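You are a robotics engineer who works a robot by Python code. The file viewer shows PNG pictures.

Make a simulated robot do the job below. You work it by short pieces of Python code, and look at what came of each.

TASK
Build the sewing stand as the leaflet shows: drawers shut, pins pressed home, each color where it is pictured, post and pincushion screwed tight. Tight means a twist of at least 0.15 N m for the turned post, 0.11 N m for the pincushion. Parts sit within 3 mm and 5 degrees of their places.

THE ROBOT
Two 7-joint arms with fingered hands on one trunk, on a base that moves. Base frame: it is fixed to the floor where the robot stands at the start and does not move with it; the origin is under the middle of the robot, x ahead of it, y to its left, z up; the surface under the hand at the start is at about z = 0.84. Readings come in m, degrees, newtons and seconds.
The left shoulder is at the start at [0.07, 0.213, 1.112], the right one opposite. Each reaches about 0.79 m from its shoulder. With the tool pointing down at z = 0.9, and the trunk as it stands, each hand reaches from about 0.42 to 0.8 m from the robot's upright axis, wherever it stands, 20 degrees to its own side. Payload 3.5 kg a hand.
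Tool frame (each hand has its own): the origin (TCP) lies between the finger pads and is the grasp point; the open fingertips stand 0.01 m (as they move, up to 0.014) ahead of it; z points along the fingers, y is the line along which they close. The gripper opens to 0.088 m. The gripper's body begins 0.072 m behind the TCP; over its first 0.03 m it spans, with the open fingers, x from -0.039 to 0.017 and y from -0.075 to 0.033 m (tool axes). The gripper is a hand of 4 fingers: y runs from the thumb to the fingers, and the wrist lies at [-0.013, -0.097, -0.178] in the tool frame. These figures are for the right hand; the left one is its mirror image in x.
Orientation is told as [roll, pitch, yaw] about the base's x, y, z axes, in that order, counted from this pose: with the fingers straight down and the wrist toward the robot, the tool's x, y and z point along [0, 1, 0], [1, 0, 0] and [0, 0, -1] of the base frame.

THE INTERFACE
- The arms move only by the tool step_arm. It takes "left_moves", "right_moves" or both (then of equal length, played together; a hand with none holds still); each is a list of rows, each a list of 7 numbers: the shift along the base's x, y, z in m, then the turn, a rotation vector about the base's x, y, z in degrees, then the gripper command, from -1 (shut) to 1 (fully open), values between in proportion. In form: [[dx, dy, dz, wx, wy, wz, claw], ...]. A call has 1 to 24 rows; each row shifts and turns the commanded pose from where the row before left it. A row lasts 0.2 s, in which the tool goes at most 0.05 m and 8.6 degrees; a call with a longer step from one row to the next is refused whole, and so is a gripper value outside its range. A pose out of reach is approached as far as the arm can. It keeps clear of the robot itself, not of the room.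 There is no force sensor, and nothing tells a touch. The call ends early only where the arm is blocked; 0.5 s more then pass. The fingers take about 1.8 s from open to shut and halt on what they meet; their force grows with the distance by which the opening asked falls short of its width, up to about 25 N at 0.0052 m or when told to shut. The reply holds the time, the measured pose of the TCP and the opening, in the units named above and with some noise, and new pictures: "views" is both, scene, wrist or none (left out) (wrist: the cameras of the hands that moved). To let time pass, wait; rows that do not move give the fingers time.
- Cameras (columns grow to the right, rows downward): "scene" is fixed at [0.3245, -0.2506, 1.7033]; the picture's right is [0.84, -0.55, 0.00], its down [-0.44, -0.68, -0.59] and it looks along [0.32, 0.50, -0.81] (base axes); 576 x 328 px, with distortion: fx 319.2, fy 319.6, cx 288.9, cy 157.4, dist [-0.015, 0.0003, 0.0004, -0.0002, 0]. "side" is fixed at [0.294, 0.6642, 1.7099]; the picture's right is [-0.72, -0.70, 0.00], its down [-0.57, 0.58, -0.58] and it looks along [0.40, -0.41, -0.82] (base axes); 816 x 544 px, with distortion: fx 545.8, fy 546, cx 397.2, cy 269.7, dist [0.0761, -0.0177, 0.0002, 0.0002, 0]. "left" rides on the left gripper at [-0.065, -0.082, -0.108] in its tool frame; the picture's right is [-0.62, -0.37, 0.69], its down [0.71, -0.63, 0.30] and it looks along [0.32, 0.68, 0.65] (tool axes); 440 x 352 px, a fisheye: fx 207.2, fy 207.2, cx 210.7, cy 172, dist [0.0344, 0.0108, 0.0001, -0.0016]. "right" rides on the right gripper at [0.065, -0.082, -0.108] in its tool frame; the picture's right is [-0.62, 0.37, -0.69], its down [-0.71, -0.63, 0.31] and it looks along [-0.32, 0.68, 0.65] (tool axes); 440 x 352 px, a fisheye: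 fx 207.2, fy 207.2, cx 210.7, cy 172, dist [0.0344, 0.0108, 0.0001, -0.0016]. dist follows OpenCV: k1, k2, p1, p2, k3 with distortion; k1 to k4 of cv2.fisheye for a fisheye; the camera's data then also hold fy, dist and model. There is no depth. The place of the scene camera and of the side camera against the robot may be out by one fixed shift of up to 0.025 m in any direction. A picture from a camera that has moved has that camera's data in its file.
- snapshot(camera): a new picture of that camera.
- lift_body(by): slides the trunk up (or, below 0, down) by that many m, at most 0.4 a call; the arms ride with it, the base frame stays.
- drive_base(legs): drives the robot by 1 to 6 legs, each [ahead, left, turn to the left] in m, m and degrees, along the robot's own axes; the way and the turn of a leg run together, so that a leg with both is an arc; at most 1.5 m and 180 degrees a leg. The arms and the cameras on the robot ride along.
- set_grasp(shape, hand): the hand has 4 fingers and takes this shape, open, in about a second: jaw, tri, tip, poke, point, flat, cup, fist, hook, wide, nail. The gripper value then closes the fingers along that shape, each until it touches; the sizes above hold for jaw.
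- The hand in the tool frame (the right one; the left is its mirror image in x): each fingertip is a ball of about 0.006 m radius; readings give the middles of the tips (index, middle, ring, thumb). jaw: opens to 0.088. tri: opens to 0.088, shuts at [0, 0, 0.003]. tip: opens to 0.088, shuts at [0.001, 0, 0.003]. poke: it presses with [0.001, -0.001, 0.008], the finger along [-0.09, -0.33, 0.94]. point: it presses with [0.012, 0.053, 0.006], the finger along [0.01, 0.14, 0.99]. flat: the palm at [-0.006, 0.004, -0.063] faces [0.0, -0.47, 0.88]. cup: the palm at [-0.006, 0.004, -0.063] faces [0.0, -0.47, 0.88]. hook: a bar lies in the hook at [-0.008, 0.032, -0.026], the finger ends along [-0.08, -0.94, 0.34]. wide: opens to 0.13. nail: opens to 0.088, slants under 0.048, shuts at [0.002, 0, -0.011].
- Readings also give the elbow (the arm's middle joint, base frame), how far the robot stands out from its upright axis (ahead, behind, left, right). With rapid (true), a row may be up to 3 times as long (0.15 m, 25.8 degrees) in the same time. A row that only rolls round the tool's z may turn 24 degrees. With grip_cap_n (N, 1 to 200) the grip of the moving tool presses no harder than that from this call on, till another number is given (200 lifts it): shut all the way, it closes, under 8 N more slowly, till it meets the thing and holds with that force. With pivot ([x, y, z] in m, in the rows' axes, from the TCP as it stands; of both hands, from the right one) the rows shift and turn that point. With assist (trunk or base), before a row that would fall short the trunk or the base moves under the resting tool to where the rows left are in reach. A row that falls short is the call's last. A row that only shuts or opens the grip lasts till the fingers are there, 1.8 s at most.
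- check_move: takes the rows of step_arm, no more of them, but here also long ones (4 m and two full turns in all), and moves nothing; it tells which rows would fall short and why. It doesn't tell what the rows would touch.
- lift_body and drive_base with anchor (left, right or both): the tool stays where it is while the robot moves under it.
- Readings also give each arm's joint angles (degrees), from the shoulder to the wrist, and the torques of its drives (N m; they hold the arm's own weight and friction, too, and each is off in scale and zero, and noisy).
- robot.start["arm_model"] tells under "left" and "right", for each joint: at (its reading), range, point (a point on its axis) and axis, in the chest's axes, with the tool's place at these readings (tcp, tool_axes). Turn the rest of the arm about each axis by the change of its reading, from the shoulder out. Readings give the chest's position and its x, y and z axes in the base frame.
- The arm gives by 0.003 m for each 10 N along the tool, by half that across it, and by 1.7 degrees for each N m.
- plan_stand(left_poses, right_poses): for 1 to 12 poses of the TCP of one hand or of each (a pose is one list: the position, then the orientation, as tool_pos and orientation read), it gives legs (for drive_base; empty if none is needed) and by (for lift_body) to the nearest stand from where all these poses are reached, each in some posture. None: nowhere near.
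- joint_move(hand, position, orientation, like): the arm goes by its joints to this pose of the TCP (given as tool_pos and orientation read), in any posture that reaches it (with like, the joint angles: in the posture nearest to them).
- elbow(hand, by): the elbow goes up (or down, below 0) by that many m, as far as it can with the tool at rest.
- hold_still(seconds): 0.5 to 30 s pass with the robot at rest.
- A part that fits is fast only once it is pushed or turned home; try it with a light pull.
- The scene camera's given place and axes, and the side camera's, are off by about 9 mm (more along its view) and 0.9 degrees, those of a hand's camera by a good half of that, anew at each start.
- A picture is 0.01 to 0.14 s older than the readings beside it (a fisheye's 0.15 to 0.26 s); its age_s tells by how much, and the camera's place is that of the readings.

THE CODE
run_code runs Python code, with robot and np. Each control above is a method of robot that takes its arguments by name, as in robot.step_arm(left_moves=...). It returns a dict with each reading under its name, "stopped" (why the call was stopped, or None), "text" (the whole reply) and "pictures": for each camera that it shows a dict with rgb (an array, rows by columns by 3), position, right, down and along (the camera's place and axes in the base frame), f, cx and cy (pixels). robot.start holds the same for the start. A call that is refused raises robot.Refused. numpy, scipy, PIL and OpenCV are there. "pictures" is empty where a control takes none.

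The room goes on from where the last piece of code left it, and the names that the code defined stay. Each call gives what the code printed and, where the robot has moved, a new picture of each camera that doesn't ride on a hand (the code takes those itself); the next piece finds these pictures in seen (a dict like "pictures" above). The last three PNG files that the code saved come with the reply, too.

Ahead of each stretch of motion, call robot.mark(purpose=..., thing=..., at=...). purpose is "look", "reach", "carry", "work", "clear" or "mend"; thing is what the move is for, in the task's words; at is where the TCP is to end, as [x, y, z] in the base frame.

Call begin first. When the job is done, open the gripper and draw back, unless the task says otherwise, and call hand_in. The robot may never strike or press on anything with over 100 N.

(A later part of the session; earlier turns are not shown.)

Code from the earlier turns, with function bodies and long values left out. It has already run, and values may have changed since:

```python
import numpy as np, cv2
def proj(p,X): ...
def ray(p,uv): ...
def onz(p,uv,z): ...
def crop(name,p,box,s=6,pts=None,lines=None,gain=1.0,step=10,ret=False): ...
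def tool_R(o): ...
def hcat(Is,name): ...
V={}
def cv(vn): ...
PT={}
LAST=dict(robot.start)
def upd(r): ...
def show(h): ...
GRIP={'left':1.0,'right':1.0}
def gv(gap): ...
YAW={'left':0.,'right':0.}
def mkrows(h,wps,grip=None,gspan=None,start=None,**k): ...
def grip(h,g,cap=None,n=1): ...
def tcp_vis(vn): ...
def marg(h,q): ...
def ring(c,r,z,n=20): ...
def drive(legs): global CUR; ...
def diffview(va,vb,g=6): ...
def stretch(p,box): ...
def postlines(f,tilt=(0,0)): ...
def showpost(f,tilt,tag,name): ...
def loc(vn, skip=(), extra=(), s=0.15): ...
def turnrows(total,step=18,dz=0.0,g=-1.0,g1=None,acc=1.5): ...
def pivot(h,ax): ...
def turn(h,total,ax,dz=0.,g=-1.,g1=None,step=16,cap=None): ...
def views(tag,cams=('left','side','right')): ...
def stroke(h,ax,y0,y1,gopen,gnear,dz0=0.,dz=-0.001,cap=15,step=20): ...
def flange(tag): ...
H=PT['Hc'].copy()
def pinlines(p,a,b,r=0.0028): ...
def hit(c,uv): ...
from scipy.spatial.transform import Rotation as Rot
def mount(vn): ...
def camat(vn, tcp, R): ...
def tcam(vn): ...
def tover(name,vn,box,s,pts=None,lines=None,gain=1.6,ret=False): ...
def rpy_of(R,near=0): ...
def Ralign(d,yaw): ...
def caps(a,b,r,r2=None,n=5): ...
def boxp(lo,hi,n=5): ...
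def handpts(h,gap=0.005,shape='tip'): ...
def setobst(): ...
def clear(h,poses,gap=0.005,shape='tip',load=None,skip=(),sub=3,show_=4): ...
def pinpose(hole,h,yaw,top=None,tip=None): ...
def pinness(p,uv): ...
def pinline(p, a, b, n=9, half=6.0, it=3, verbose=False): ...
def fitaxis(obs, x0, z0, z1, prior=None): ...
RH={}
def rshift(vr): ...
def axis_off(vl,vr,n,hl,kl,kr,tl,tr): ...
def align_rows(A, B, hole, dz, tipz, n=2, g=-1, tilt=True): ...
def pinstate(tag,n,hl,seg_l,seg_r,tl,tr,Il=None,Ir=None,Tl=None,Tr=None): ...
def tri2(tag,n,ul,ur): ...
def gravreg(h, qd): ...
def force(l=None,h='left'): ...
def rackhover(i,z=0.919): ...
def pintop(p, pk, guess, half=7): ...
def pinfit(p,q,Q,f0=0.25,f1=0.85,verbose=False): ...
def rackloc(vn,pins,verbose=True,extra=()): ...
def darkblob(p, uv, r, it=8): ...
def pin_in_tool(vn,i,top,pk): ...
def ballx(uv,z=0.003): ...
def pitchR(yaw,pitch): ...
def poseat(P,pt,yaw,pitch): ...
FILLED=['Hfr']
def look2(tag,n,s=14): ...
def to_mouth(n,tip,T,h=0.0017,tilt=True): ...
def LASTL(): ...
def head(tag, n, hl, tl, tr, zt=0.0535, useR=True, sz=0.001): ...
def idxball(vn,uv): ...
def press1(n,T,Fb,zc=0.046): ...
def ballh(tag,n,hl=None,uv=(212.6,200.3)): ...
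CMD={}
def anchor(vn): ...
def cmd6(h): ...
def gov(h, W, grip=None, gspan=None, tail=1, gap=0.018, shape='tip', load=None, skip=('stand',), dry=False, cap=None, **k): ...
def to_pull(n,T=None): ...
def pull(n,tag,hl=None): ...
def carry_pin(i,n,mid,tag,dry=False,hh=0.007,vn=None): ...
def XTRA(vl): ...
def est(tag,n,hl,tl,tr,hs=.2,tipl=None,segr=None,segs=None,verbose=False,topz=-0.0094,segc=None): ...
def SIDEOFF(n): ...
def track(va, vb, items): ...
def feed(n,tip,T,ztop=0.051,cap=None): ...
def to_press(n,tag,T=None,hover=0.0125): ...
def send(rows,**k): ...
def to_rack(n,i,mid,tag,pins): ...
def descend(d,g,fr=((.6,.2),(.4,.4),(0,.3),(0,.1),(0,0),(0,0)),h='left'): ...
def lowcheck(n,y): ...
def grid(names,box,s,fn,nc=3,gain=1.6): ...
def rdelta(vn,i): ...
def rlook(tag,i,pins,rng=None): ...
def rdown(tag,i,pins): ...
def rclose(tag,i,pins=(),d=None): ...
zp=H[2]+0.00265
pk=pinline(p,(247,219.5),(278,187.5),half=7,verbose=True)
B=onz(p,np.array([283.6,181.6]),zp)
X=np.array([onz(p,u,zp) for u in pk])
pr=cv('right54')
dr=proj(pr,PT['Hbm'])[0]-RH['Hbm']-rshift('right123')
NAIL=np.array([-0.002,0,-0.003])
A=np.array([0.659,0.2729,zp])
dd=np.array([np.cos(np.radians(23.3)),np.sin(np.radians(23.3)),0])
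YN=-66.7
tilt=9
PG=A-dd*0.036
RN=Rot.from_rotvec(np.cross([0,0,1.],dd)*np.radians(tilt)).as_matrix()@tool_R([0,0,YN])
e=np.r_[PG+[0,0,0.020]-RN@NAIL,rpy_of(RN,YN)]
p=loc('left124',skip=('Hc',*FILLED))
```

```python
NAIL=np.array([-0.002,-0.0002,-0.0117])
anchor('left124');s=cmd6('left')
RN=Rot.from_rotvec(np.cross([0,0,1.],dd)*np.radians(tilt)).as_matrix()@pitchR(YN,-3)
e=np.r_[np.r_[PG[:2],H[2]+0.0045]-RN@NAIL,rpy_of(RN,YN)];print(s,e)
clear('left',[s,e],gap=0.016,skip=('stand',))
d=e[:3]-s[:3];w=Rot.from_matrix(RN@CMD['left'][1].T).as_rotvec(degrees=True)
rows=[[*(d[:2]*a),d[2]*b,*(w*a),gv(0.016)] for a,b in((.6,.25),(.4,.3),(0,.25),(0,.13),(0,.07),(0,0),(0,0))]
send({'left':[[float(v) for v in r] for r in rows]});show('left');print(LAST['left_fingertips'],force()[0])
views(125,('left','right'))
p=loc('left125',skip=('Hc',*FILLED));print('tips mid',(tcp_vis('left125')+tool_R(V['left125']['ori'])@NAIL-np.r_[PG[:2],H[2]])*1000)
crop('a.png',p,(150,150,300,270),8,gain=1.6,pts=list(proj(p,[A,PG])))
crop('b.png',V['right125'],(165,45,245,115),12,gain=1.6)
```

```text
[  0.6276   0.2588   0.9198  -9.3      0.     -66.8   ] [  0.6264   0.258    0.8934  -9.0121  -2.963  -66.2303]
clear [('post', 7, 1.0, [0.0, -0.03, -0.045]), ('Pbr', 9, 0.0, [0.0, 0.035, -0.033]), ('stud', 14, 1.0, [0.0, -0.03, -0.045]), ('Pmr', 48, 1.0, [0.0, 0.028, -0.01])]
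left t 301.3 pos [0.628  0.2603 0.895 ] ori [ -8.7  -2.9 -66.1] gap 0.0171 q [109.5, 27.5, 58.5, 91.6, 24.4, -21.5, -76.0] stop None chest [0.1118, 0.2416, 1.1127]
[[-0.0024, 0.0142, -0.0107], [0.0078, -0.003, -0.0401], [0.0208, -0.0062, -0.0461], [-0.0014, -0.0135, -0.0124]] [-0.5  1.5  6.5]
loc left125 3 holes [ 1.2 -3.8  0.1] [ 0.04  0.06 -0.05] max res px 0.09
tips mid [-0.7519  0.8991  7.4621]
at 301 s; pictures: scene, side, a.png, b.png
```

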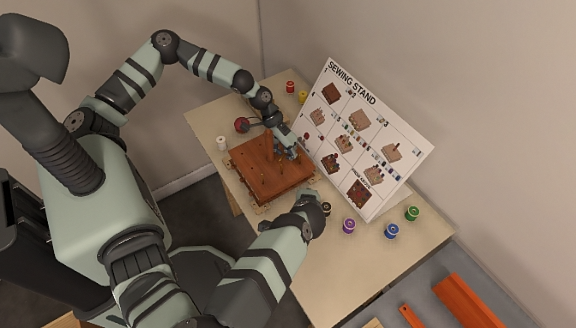

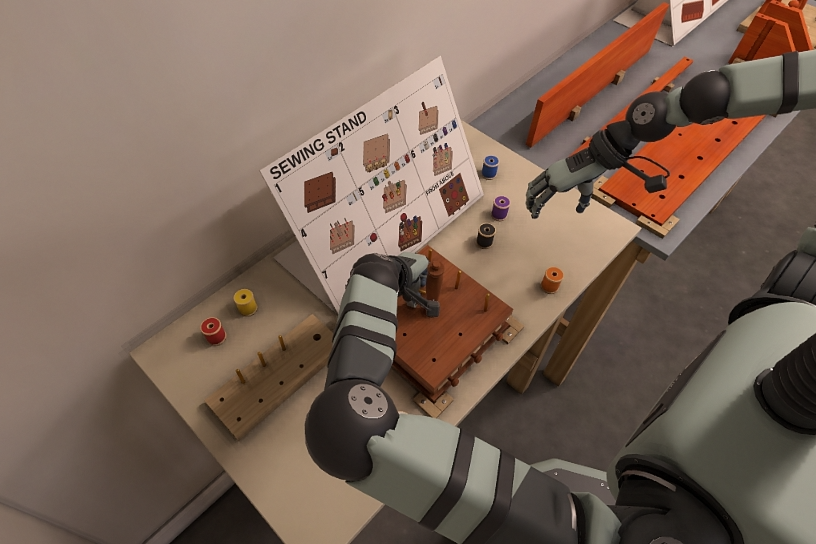

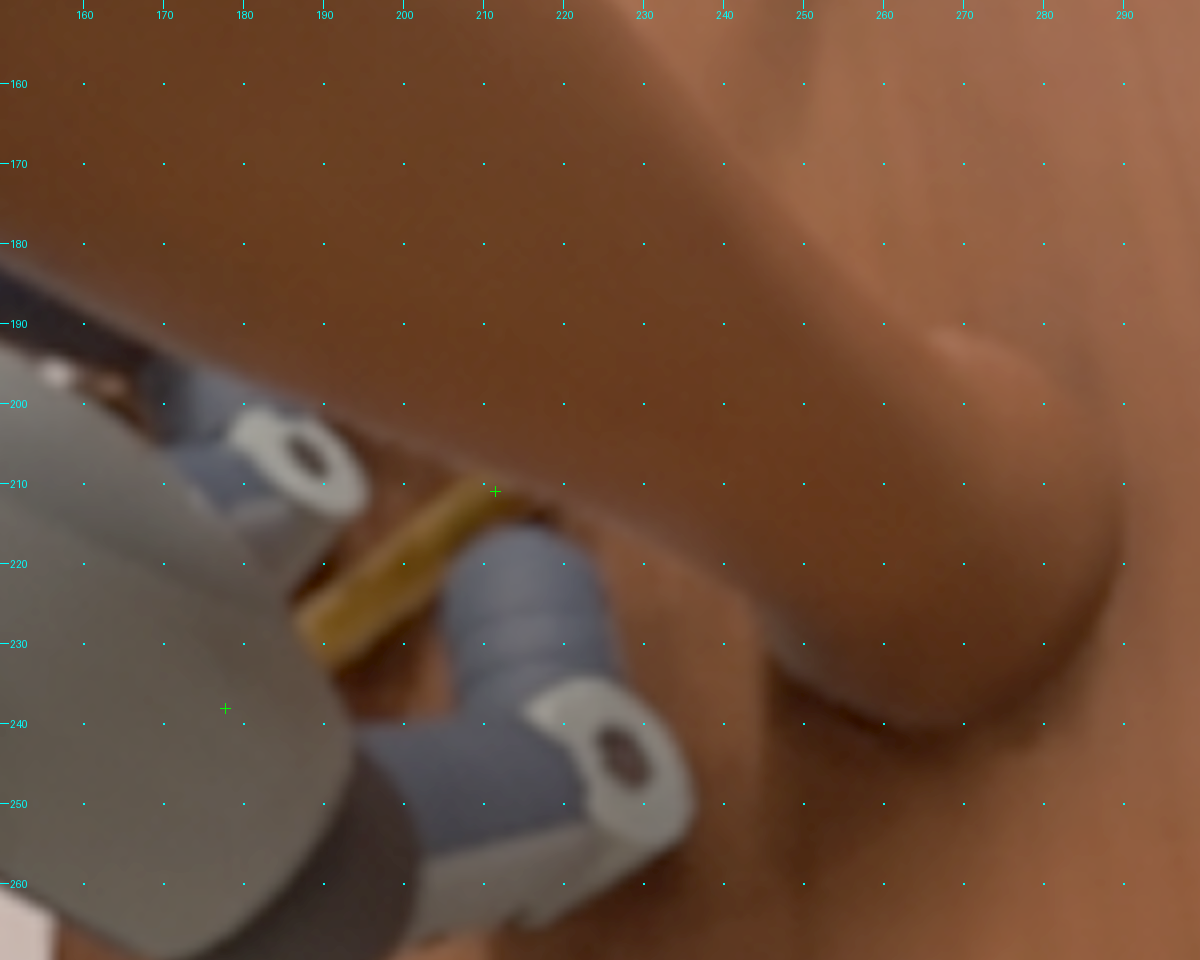

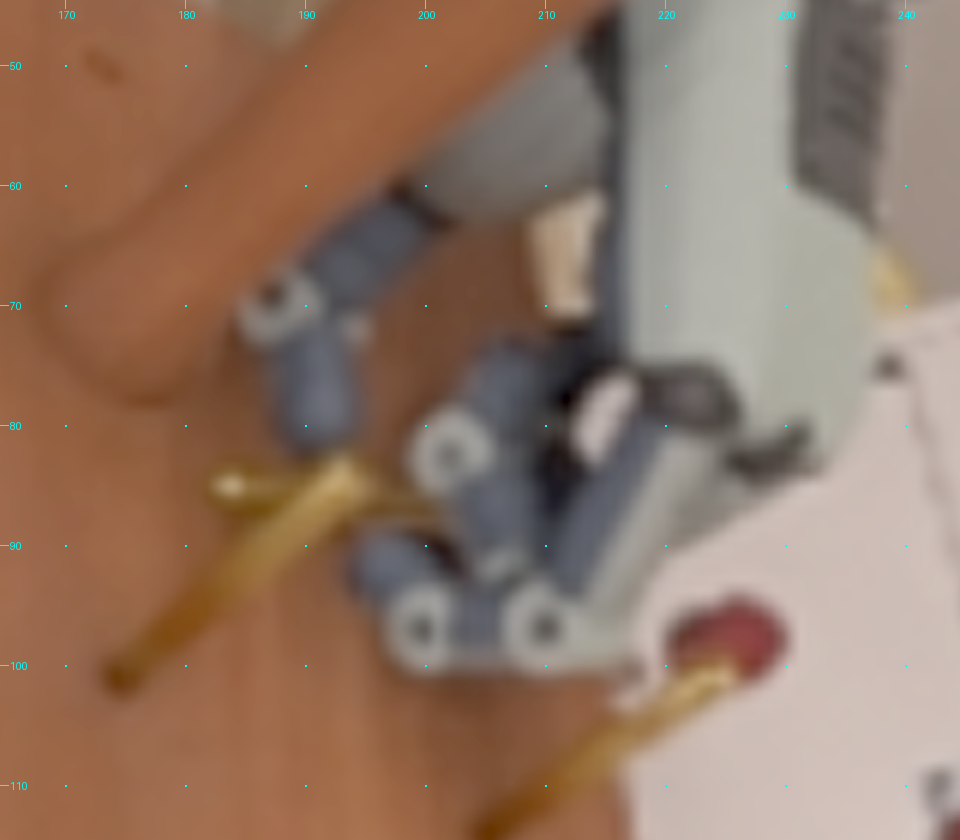

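```python
grip('left',-1,cap=5);print(force()[0])
views(126,('left','right'))
hcat([crop('a.png',V['left126'],(165,180,255,260),8,gain=1.6,ret=True),crop('a.png',V['right126'],(170,60,225,110),12.8,gain=1.6,ret=True)],'a.png')
```

```text
left t 303.0 pos [0.628  0.2601 0.8947] ori [ -8.7  -3.  -66. ] gap 0.0024 q [109.5, 27.5, 58.5, 91.7, 24.3, -21.4, -76.0] stop None chest [0.112, 0.2417, 1.1126]
   tips [[-0.0029, 0.004, -0.0107], [0.007, -0.0028, -0.0435], [0.021, -0.0057, -0.0498], [-0.0021, -0.0099, -0.0134]]
[-0.1  2.   6.1]
Traceback (most recent call last):
  File "code216", line 3, in <module>
    hcat([crop('a.png',V['left126'],(165,180,255,260),8,gain=1.6,ret=True),crop('a.png',V['right126'],(170,60,225,110),12.8,gain=1.6,ret=True)],'a.png')
                                                                           ~~~~^^^^^^^^^^^^^^^^^^^^^^^^^^^^^^^^^^^^^^^^^^^^^^^^^^^^^^^^^^^^^^^
  File "code3", line 7, in crop
    out=cv2.warpAffine(im,M,((x1-x0)*s,(y1-y0)*s),flags=cv2.INTER_CUBIC)
cv2.error: OpenCV(4.12.0) :-1: error: (-5:Bad argument) in function 'warpAffine'
> Overload resolution failed:
>  - Can't parse 'dsize'. Sequence item with index 0 has a wrong type
>  - Can't parse 'dsize'. Sequence item with index 0 has a wrong type
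at 303 s; pictures: scene, side
```

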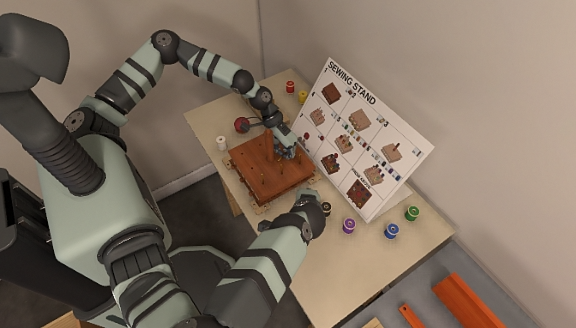

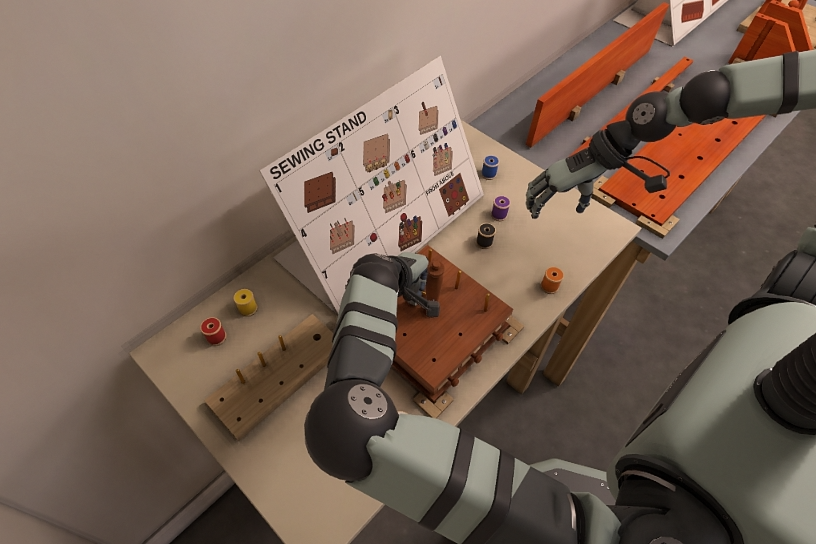

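```python
send({'left':[[0,0,0.008,0,0,0,-1]]*2+[[0,0,0,0,0,0,-1]]*2});show('left');print(LAST['left_fingertips'],force()[0])
views(127,('left','right'))
grid(['left126','left127'],(165,180,255,260),9,'a.png',nc=2)
grid(['right126','right127'],(170,55,225,110),14,'b.png',nc=2)
```

```text
left t 304.1 pos [0.6292 0.2593 0.9078] ori [ -8.8  -2.9 -66. ] gap 0.0002 q [111.2, 27.6, 58.9, 92.0, 25.1, -22.5, -74.9] stop None chest [0.1141, 0.2407, 1.112]
[[-0.0043, 0.0043, -0.0104], [0.0065, -0.0019, -0.0474], [0.021, -0.0048, -0.054], [-0.0012, -0.0094, -0.0121]] [-0.   0.6  0.6]
at 304 s; pictures: scene, side, a.png, b.png
```

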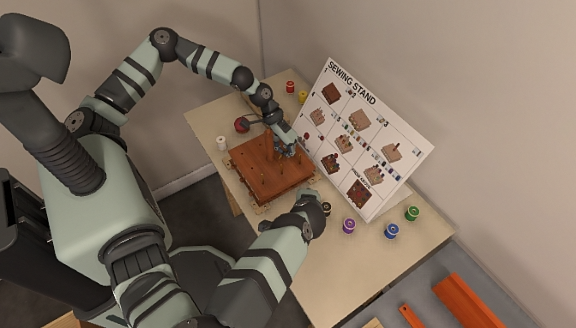

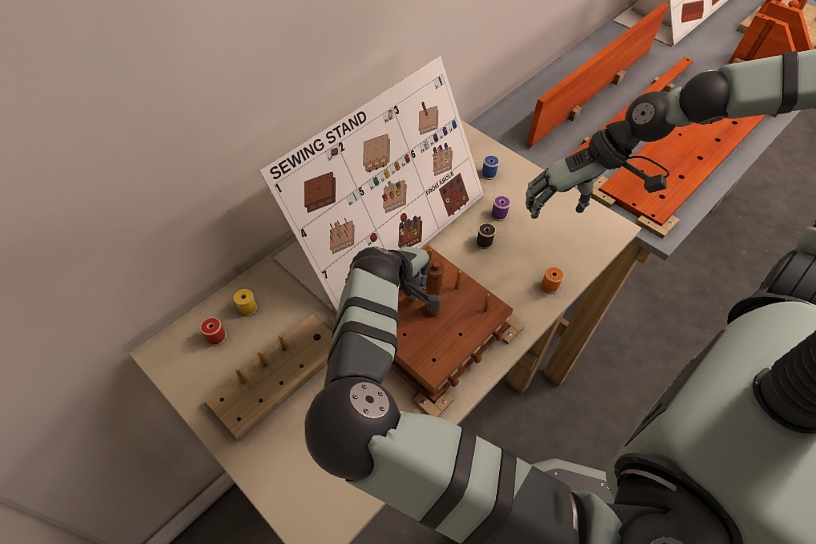

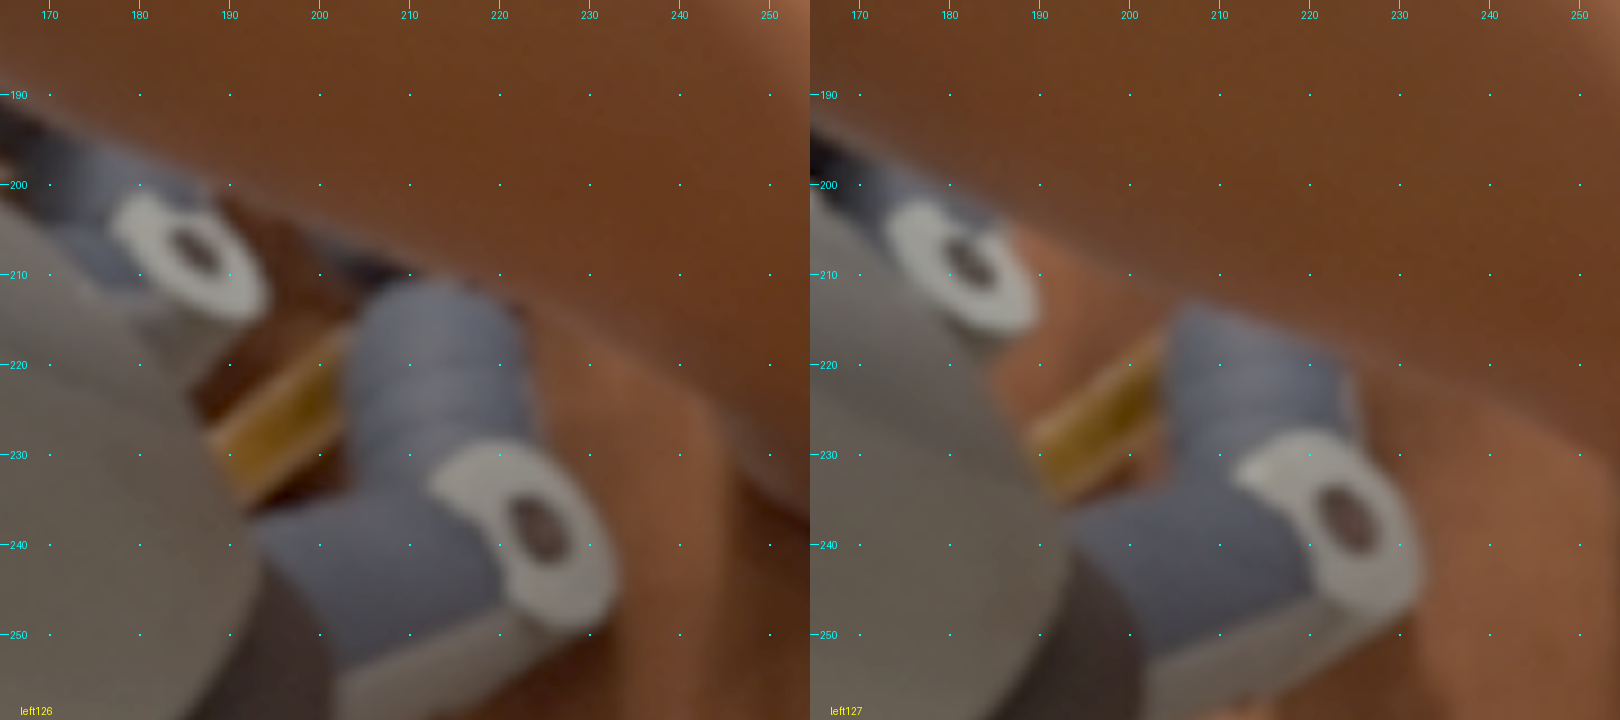

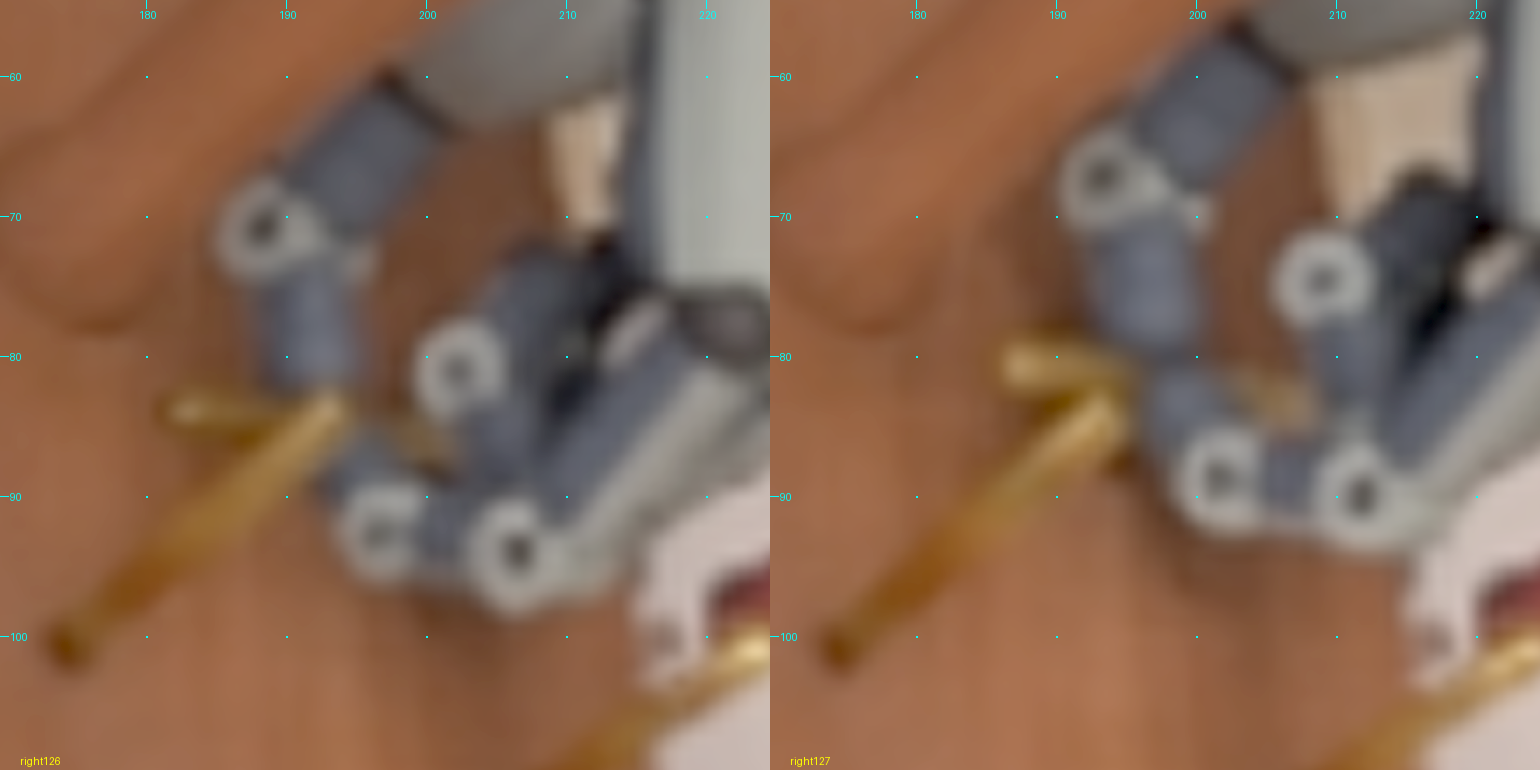

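```python
pl=loc('left127',skip=('Hc',*FILLED));pr=cv('right54');dr=proj(pr,PT['Hbm'])[0]-RH['Hbm']-rshift('right127')
def plane(p,a,b):
    n=np.cross(ray(p,np.array(a,float)),ray(p,np.array(b,float)));return n/np.linalg.norm(n)
for tag in (125,126,127):
    pl=loc('left%d'%tag,skip=('Hc',*FILLED))
    pk=pinline(pl,(191,230),(199.5,223.5),half=8,verbose=True) if tag>125 else pinline(pl,(191,228),(201,220),half=8,verbose=True)
R=tool_R(V['left127']['ori']);t=tcp_vis('left127')
n1=plane(pl,pk[0],pk[-1]);n2=plane(pr,np.array([187.5,80.6])+dr,np.array([206,84.2])+dr)
d=np.cross(n1,n2);d/=np.linalg.norm(d);d*=np.sign(d[0]);print('dir',d.round(3),'in tool',(R.T@d).round(3),'angle between planes',np.degrees(np.arccos(abs(n1@n2))).round(0))
r=ray(pr,np.array([187.7,80.6])+dr);Hd=pr['position']+r*((pl['position']-pr['position'])@n1)/(r@n1);print('head',Hd.round(4),(R.T@(Hd-t)*1000).round(1))
def triA(pa,ua,pb,ub):
    M=np.zeros((3,3));b=np.zeros(3)
    for p,u in((pa,ua),(pb,ub)):
        r=ray(p,np.array(u,float));Q=np.eye(3)-np.outer(r,r);M+=Q;b+=Q@p['position']
    X=np.linalg.solve(M,b);return X,np.linalg.norm(proj(pa,X)[0]-ua),np.linalg.norm(proj(pb,X)[0]-ub)
X,e1,e2=triA(pl,(182.3,209),pr,np.array([209,74.4])+dr);print('middle DIP',(R.T@(X-t)*1000).round(1),e1,e2)
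X,e1,e2=triA(pl,(224.3,237.4),pr,np.array([193.3,67.1])+dr);print('thumb IP',(R.T@(X-t)*1000).round(1),e1,e2)
views(127,('side','scene'))
crop('a.png',V['scene127'],(255,115,315,175),14,gain=1.4)
crop('b.png',V['side127'],(385,235,465,325),10,gain=1.5)
```

```text
loc left127 3 holes [ 1.6 -3.  -0.9] [ 0.04  0.08 -0.05] max res px 0.12
loc left125 3 holes [ 1.2 -3.8  0.1] [ 0.04  0.06 -0.05] max res px 0.09
line [189.17 225.21] [202.24 221.41] res [ 0.33 -0.62 -0.99  0.75  0.75  0.5  -0.05 -0.46 -0.21] width [6.2 7.3 8.4 5.1 4.9 4.8 4.9 5.7 8. ]
loc left126 3 holes [ 1.  -3.6  0.4] [ 0.06  0.08 -0.04] max res px 0.13
line [193.37 232.71] [200.19 224.31] res [-0.04  0.38  0.59 -0.51 -1.34  0.1   0.73  0.33 -0.23] width [ 9.9 10.3  9.6  6.2  5.1  6.7  7.9  7.   6.2]
loc left127 3 holes [ 1.6 -3.  -0.9] [ 0.04  0.08 -0.05] max res px 0.12
line [193.14 232.61] [201.14 225.45] res [-0.61 -0.24  0.19  0.5   0.57  0.31 -0.09 -0.1  -0.52] width [8.  8.5 9.1 9.7 9.8 9.1 8.1 7.7 6.8]
dir [ 0.913  0.401 -0.07 ] in tool [ 0.997  0.001 -0.083] angle between planes 81.0
head [0.6022 0.2493 0.9174] [-26.2  -1.6  -3.9]
middle DIP [  2.2  -0.9 -32.1] 0.04745769999133615 0.017464300068321382
thumb IP [ -6.6 -27.6 -16.3] 0.22317292640389277 0.07506254710913779
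at 304 s; pictures: a.png, b.png
```

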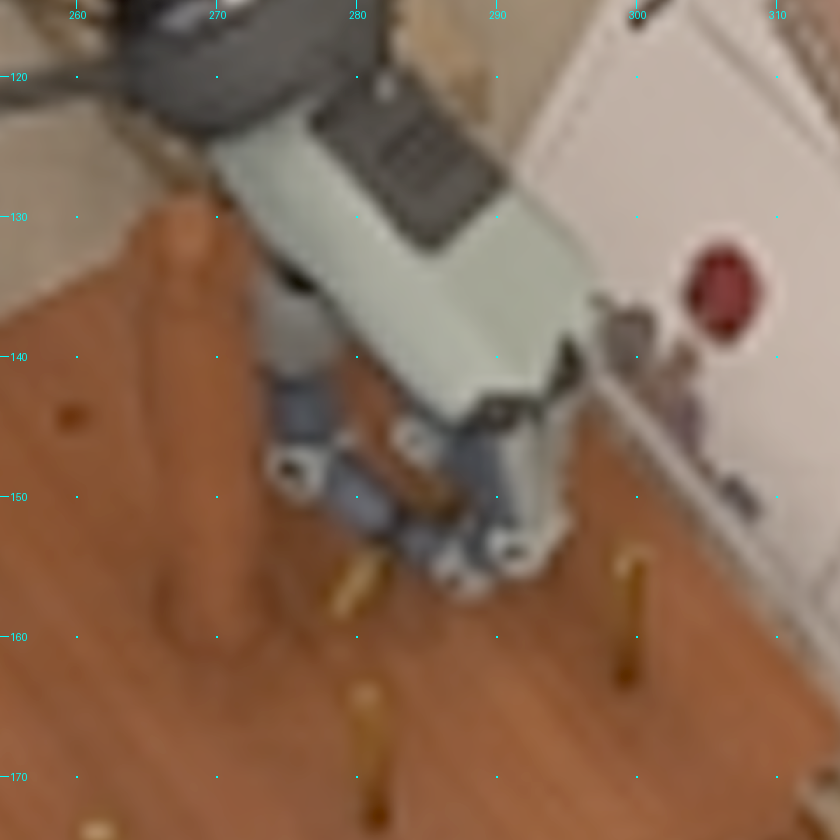

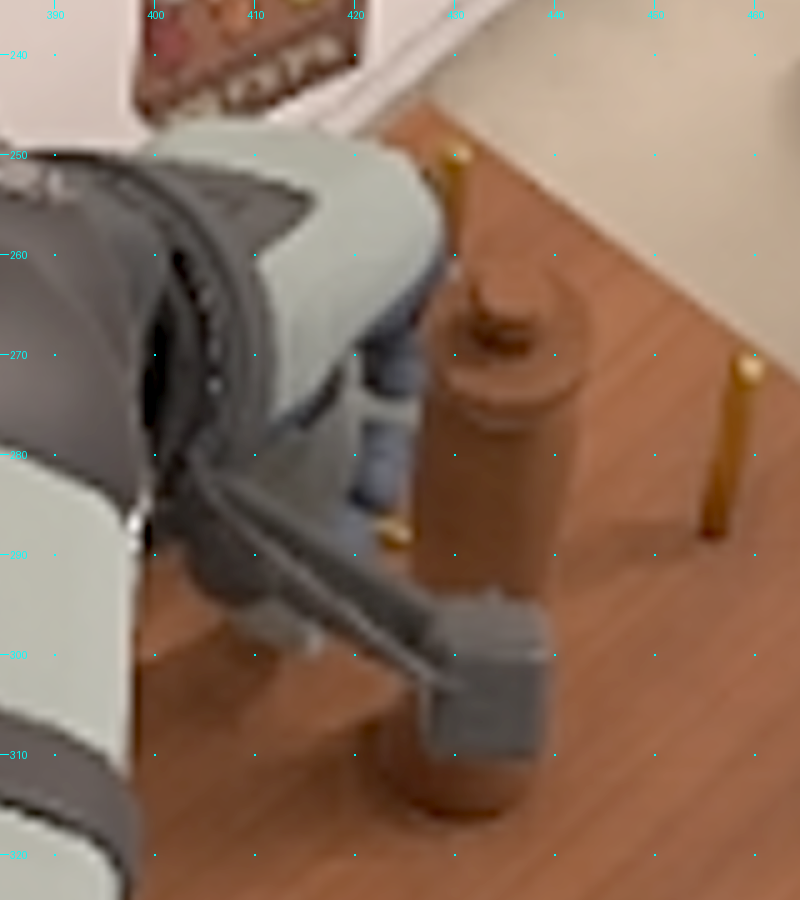

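```python
anchor('left127')
def levelR(phi,beta):
    # fingers head along phi, beta degrees below level; tool x as near straight down as that allows
    z=np.array([np.cos(np.radians(phi))*np.cos(np.radians(beta)),np.sin(np.radians(phi))*np.cos(np.radians(beta)),-np.sin(np.radians(beta))])
    y=np.array([-np.sin(np.radians(phi)),np.cos(np.radians(phi)),0]);return np.c_[np.cross(y,z),y,z]
def nailR(yaw,tilt,pitch=-3):
    dd=np.array([-np.sin(np.radians(yaw)),np.cos(np.radians(yaw)),0])
    return Rot.from_rotvec(np.cross([0,0,1.],dd)*np.radians(tilt)).as_matrix()@pitchR(yaw,pitch)
NP=np.array([-0.0027,-0.0016,-0.006])
s=cmd6('left');print(s)
R1=nailR(-60,6);e1=np.r_[np.array([0.536,0.328,H[2]+0.004])-R1@NP,rpy_of(R1,-60)]
W=[np.r_[0.64,0.30,0.925,s[3:]],np.r_[0.625,0.365,0.93,s[3:]],e1+[0.01,0.012,0.025,0,0,0],e1]
rows,poses=gov('left',W,dry=True,gap=0.02,rad=0.025,v=0.03)
R2=nailR(-60,-12);e2=np.r_[np.array([0.5255,0.322,H[2]+0.004])-R2@NP,rpy_of(R2,-60)]
clear('left',[e1,e2],gap=0.02,skip=('stand',))
for n in ('Hbl','Hml'):
  for phi in (-60,-75,-90):
    for beta in (3,12):
        R3=levelR(phi,beta);e3=np.r_[PT[n]+[0,0,0.041]-R3@NP,rpy_of(R3,phi+90)]
        r2,p2=mkrows('left',W+[e2+[0,0,0.06,0,0,0],e3+[0,0,0.04,0,0,0],e3],start=s,v=0.3,w=30,acc=100) if False else (None,None)
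        d=Rot.from_matrix(R3@CMD['left'][1].T).as_rotvec(degrees=True)
        t=robot.check_move(left_moves=[[0,0.08,0.08,0,0,0,-1],[*map(float,e3[:3]-s[:3]-[0,0.08,0.08]),*map(float,d),-1]])['text']
        print(n,phi,beta,e3.round(3),t[:150].replace('\n',' | '));clear('left',[e3,e3],gap=0.02,skip=(),show_=3)
```

```text
[  0.6261   0.2578   0.9097  -8.8     -2.9    -66.    ]
clear [('post', 6, 0.0, [0.0, -0.03, -0.045]), ('Pbr', 9, 0.0, [0.0, 0.035, -0.033]), ('stud', 13, 0.0, [0.0, -0.03, -0.045]), ('Pmr', 47, 0.0, [0.0, 0.026, -0.007])]
9 every row is in reach
left fingertips at the last pose, as now bent (base frame): [[0.54, 0.324, 0.907], [0.549, 0.338, 0.944], [0.56, 0.349, 0.948], [0.535, 0.337, 0.908]]
clear [('post', 15, 0.0, [0.0, 0.035, -0.033]), ('stud', 22, 0.0, [0.0, 0.035, -0.033]), ('Pfr', 69, 1.0, [-0.02, 0.033, -0.072]), ('Swhite', 77, 0.0, [0.0, -0.028, -0.022])]
Hbl -60 3 [  0.656   0.336   0.939 -87.      0.     30.   ] every row is in reach | left fingertips at the last pose, as now bent (base frame): [[0.656, 0.347, 0.942], [0.631, 0.377, 0.932], [0.625, 0.382, 0.919]
clear [('stand', 3, 0.0, [0.039, -0.075, -0.072]), ('Swhite', 8, 0.0, [0.013, -0.088, -0.165]), ('cushion', 21, 0.0, [0.039, 0.009, -0.11])]
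Hbl -60 12 [  0.655   0.336   0.938 -78.      0.     30.   ] every row is in reach | left fingertips at the last pose, as now bent (base frame): [[0.656, 0.347, 0.942], [0.631, 0.378, 0.939], [0.624, 0.384, 0.927]
clear [('stand', 7, 0.0, [0.033, -0.012, -0.01]), ('Swhite', 31, 0.0, [0.013, -0.078, -0.152]), ('cushion', 33, 0.0, [0.039, 0.009, -0.11])]
Hbl -75 3 [  0.654   0.335   0.939 -87.      0.     15.   ] every row is in reach | left fingertips at the last pose, as now bent (base frame): [[0.657, 0.346, 0.942], [0.642, 0.382, 0.932], [0.637, 0.388, 0.919]
clear [('cushion', 1, 0.0, [0.013, -0.06, -0.125]), ('stand', 6, 0.0, [0.033, -0.012, -0.01]), ('Swhite', 15, 0.0, [0.013, -0.088, -0.165])]
Hbl -75 12 [  0.654   0.335   0.938 -78.      0.     15.   ] every row is in reach | left fingertips at the last pose, as now bent (base frame): [[0.657, 0.346, 0.942], [0.641, 0.383, 0.939], [0.636, 0.39, 0.927],
clear [('stand', 7, 0.0, [0.033, -0.012, -0.01]), ('cushion', 19, 0.0, [0.013, -0.06, -0.125]), ('Swhite', 38, 0.0, [0.013, -0.078, -0.152])]
Hbl -90 3 [  0.653   0.334   0.939 -87.      0.      0.   ] every row is in reach | left fingertips at the last pose, as now bent (base frame): [[0.659, 0.345, 0.942], [0.653, 0.383, 0.932], [0.65, 0.39, 0.919], 
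clear [('cushion', -2, 0.0, [0.013, -0.06, -0.125]), ('stand', 6, 0.0, [0.033, -0.012, -0.01]), ('Swhite', 48, 0.0, [0.013, -0.088, -0.165])]
Hbl -90 12 [  0.653   0.335   0.938 -78.      0.      0.   ] every row is in reach | left fingertips at the last pose, as now bent (base frame): [[0.659, 0.345, 0.942], [0.653, 0.384, 0.939], [0.65, 0.393, 0.927],
clear [('stand', 7, 0.0, [0.033, -0.012, -0.01]), ('cushion', 17, 0.0, [0.013, -0.06, -0.125]), ('Q4', 55, 0.0, [0.039, 0.033, -0.11])]
Hml -60 3 [  0.59    0.336   0.939 -87.      0.     30.   ] every row is in reach | left fingertips at the last pose, as now bent (base frame): [[0.59, 0.347, 0.942], [0.565, 0.377, 0.932], [0.56, 0.382, 0.919], 
clear [('stand', 3, 0.0, [0.039, -0.075, -0.072]), ('Swhite', 10, 0.0, [0.013, -0.06, -0.125]), ('cushion', 16, 0.0, [0.039, 0.033, -0.11])]
Hml -60 12 [  0.59    0.336   0.938 -78.      0.     30.   ] every row is in reach | left fingertips at the last pose, as now bent (base frame): [[0.59, 0.347, 0.942], [0.565, 0.378, 0.939], [0.558, 0.384, 0.927],
clear [('stand', 7, 0.0, [0.033, -0.012, -0.01]), ('Swhite', 28, 0.0, [0.013, -0.06, -0.125]), ('cushion', 31, 0.0, [0.039, 0.033, -0.1])]
Hml -75 3 [  0.589   0.335   0.939 -87.      0.     15.   ] every row is in reach | left fingertips at the last pose, as now bent (base frame): [[0.592, 0.346, 0.942], [0.576, 0.382, 0.932], [0.571, 0.387, 0.919]
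clear [('stand', 6, 0.0, [0.033, 0.021, -0.01]), ('Swhite', 6, 0.0, [0.013, -0.06, -0.125]), ('cushion', 14, 0.0, [0.039, 0.033, -0.11])]
Hml -75 12 [  0.588   0.335   0.938 -78.      0.     15.   ] every row is in reach | left fingertips at the last pose, as now bent (base frame): [[0.592, 0.346, 0.942], [0.575, 0.383, 0.939], [0.57, 0.39, 0.927], 
clear [('stand', 7, 0.0, [0.033, -0.012, -0.01]), ('Swhite', 25, 0.0, [0.013, -0.06, -0.125]), ('cushion', 29, 0.0, [0.039, 0.033, -0.1])]
Hml -90 3 [  0.587   0.334   0.939 -87.      0.      0.   ] every row is in reach | left fingertips at the last pose, as now bent (base frame): [[0.593, 0.345, 0.942], [0.587, 0.383, 0.932], [0.584, 0.39, 0.919],
clear [('stand', 6, 0.0, [0.033, -0.012, -0.01]), ('cushion', 11, 0.0, [0.013, -0.06, -0.125]), ('Swhite', 11, 0.0, [0.013, -0.06, -0.125])]
Hml -90 12 [  0.587   0.335   0.938 -78.      0.      0.   ] every row is in reach | left fingertips at the last pose, as now bent (base frame): [[0.593, 0.345, 0.942], [0.587, 0.384, 0.939], [0.584, 0.393, 0.927]
clear [('stand', 7, 0.0, [0.033, -0.012, -0.01]), ('cushion', 26, 0.0, [0.013, -0.06, -0.125]), ('Swhite', 29, 0.0, [0.013, -0.06, -0.125])]
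at 304 s; pictures: scene, side
```

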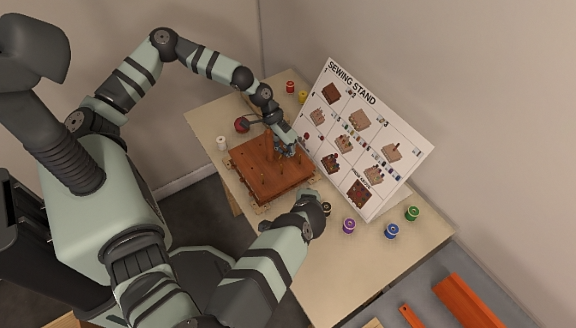

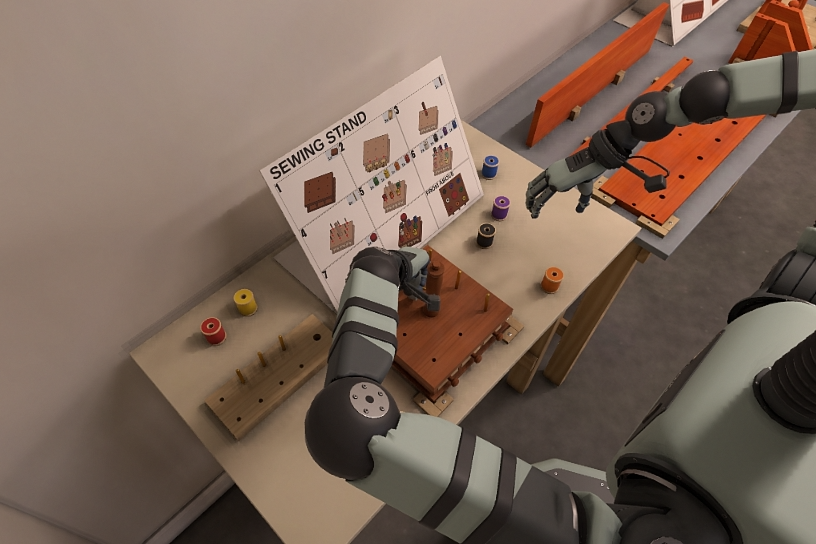

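```python
R1=nailR(-60,7);e1=np.r_[np.array([0.536,0.330,H[2]+0.0068])-R1@NAIL,rpy_of(R1,-60)]
W=[np.r_[0.64,0.30,0.925,s[3:]],np.r_[0.625,0.37,0.93,s[3:]],e1+[0.0,0.0,0.028,0,0,0],e1+[0,0,0.004,0,0,0]]
rows,poses=gov('left',W,dry=True,gap=0.02,rad=[0.025,0.035,0.018],v=0.025,acc=2.0)
robot.mark(purpose='mend',thing='dropped pin (grip anew nearer its head)',at=[round(float(v),3) for v in e1[:3]])
send({'left':rows+[[0,0,-0.003,0,0,0,-1],[0,0,-0.001,0,0,0,-1],[0,0,0,0,0,0,-1],[0,0,0,0,0,0,-1]]});YAW['left']=-60;show('left');print(force()[0],LAST['left_fingertips'])
views(128,('left','right','side'))
p=loc('left128',skip=('Hc',*FILLED));print('tips mid',(tcp_vis('left128')+tool_R(V['left128']['ori'])@NAIL-[0,0,H[2]])*1000)
crop('a.png',p,(160,160,280,270),9,gain=1.6)
crop('b.png',V['right128'],(120,10,190,70),14,gain=1.6)
```

```text
clear [('post', 6, 0.0, [0.0, -0.03, -0.045]), ('Pbr', 9, 0.0, [0.0, 0.035, -0.033]), ('stud', 13, 0.0, [0.0, -0.03, -0.045]), ('Pmr', 47, 0.0, [0.0, 0.026, -0.007])]
11 every row is in reach
left fingertips at the last pose, as now bent (base frame): [[0.538, 0.326, 0.909], [0.548, 0.341, 0.945], [0.559, 0.351, 0.949], [0.533, 0.34, 0.91]]
left t 307.5 pos [0.5391 0.332  0.8958] ori [ -7.2  -3.2 -59.8] gap 0.0 q [117.1, 49.2, 54.8, 121.4, 28.1, -6.0, -74.1] stop None chest [0.1132, 0.2411, 1.1115]
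[-0.4 -0.2  2.9] [[-0.0032, 0.0038, -0.0103], [0.0061, -0.0029, -0.0457], [0.0214, -0.0061, -0.053], [-0.0021, -0.0097, -0.0114]]
loc left128 1 holes [ 0.9 -2.  -0.3] [ 0.03  0.02 -0.  ] max res px 0.03
tips mid [535.9716 330.6009   7.6552]
at 307 s; pictures: scene, side, a.png, b.png
```

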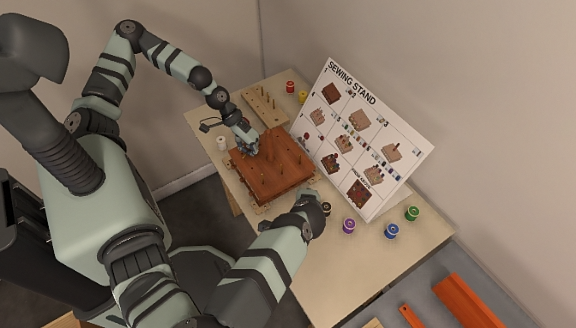

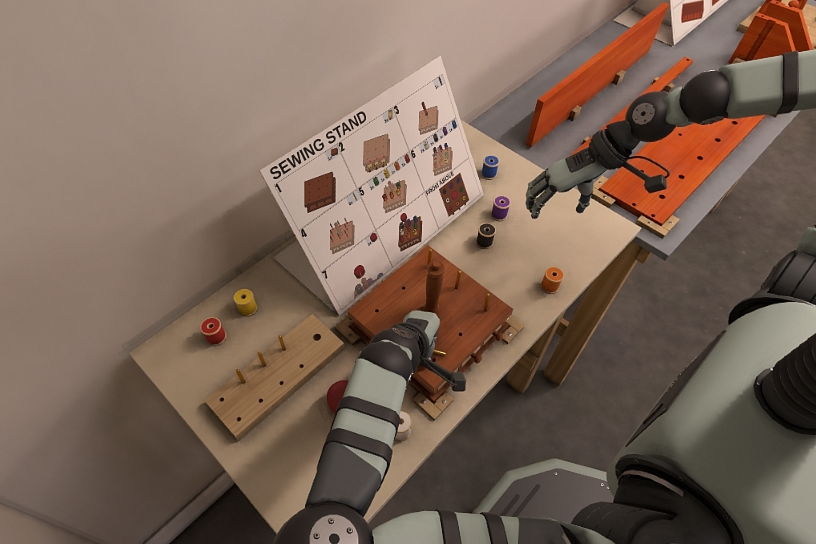

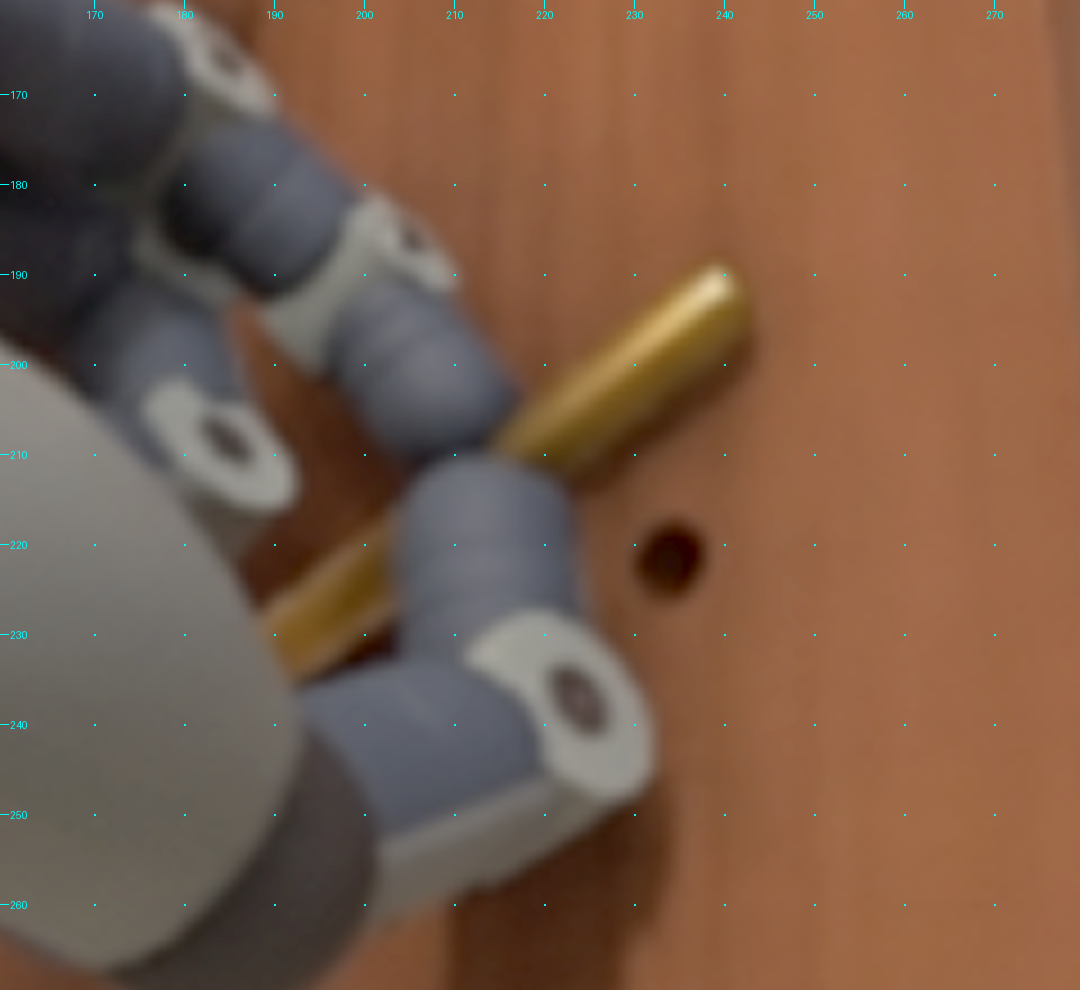

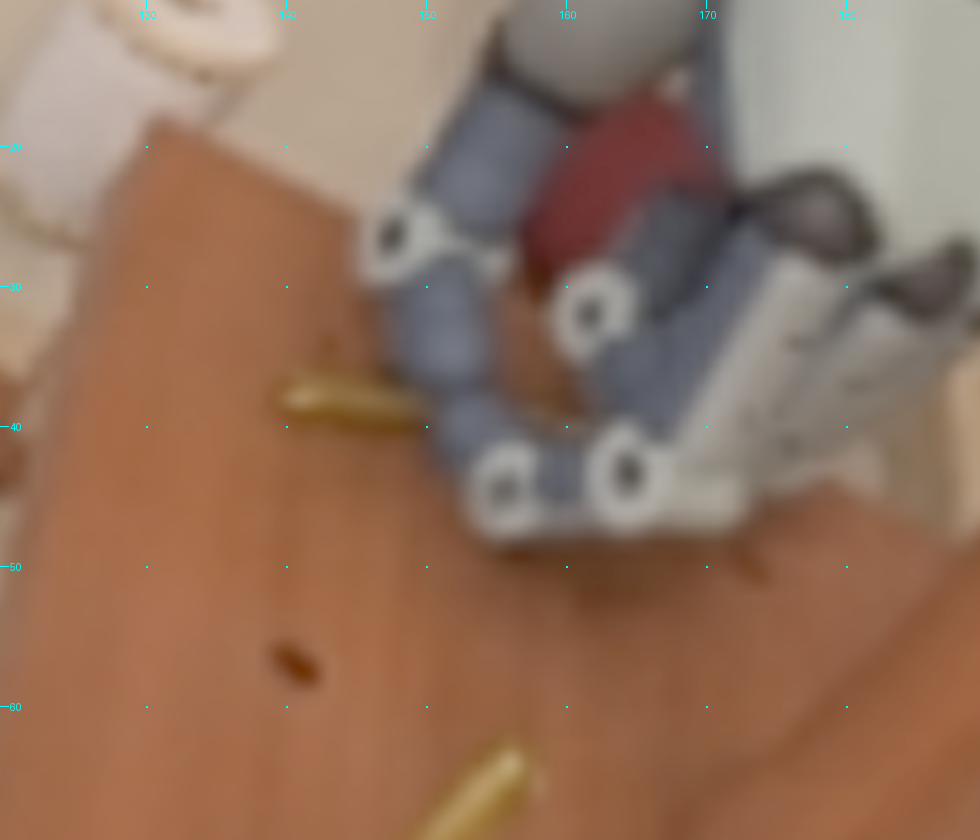

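```python
p=cv('left128');Hd=onz(p,np.array([238.6,193.6]),zp);Bq=onz(p,np.array([191.5,231.3]),zp);dd=(Bq-Hd)/np.linalg.norm(Bq-Hd);az=np.degrees(np.arctan2(dd[1],dd[0]));print(Hd,Bq,az)
R=tool_R(V['left128']['ori']);t=tcp_vis('left128');print('head in tool',(R.T@(Hd-t)*1000).round(1),(R.T@dd).round(3))
anchor('left128');s=cmd6('left')
send({'left':[[0,0,0,0,0,0,gv(0.015)]]})
PG=Hd+dd*0.0105;R2=nailR(az-90,-12);e2=np.r_[np.r_[PG[:2],H[2]+0.0055]-R2@NAIL,rpy_of(R2,-60)];print(s,e2)
rows,poses=mkrows('left',[s+[0,0,0.004,0,0,0],e2+[0,0,0.005,0,0,0]],start=s,v=0.01,w=6,rad=0.002,acc=1.5)
send({'left':rows+[[0,0,-0.003,0,0,0,gv(0.015)],[0,0,-0.002,0,0,0,gv(0.015)]]+[[0,0,0,0,0,0,gv(0.015)]]*2});show('left');print(force()[0],LAST['left_fingertips'])
views(129,('left','right','side'))
p=loc('left129',skip=('Hc',*FILLED));print('tips mid',(tcp_vis('left129')+tool_R(V['left129']['ori'])@NAIL-np.r_[PG[:2],H[2]])*1000)
crop('a.png',p,(160,160,280,270),9,gain=1.6,pts=list(proj(p,[Hd,PG,Bq])))
crop('b.png',V['right129'],(120,10,190,70),14,gain=1.6)
```

```text
[0.5145 0.3212 0.9034] [0.5553 0.3428 0.9034] 27.952665902388553
head in tool [-24.5  -3.1  -4. ] [ 0.992  0.039 -0.123]
[  0.5369   0.3301   0.8965  -7.2     -3.2    -59.8   ] [  0.528    0.3274   0.8952  12.016   -2.9344 -62.6716]
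left t 311.8 pos [0.5304 0.3291 0.8954] ori [ 12.1  -2.6 -62.7] gap 0.014 q [121.1, 45.2, 53.5, 133.6, 31.4, 16.9, -76.8] stop None chest [0.1132, 0.2414, 1.1114]
[0.2 1.  2.2] [[-0.0039, 0.0099, -0.0124], [0.0069, -0.003, -0.0431], [0.021, -0.0064, -0.0511], [-0.002, -0.0123, -0.0135]]
loc left129 1 holes [ 0.9 -3.5 -0.2] [0.04 0.02 0.  ] max res px 0.03
tips mid [ 0.6764 -0.886   5.5289]
at 312 s; pictures: scene, side, a.png, b.png
```

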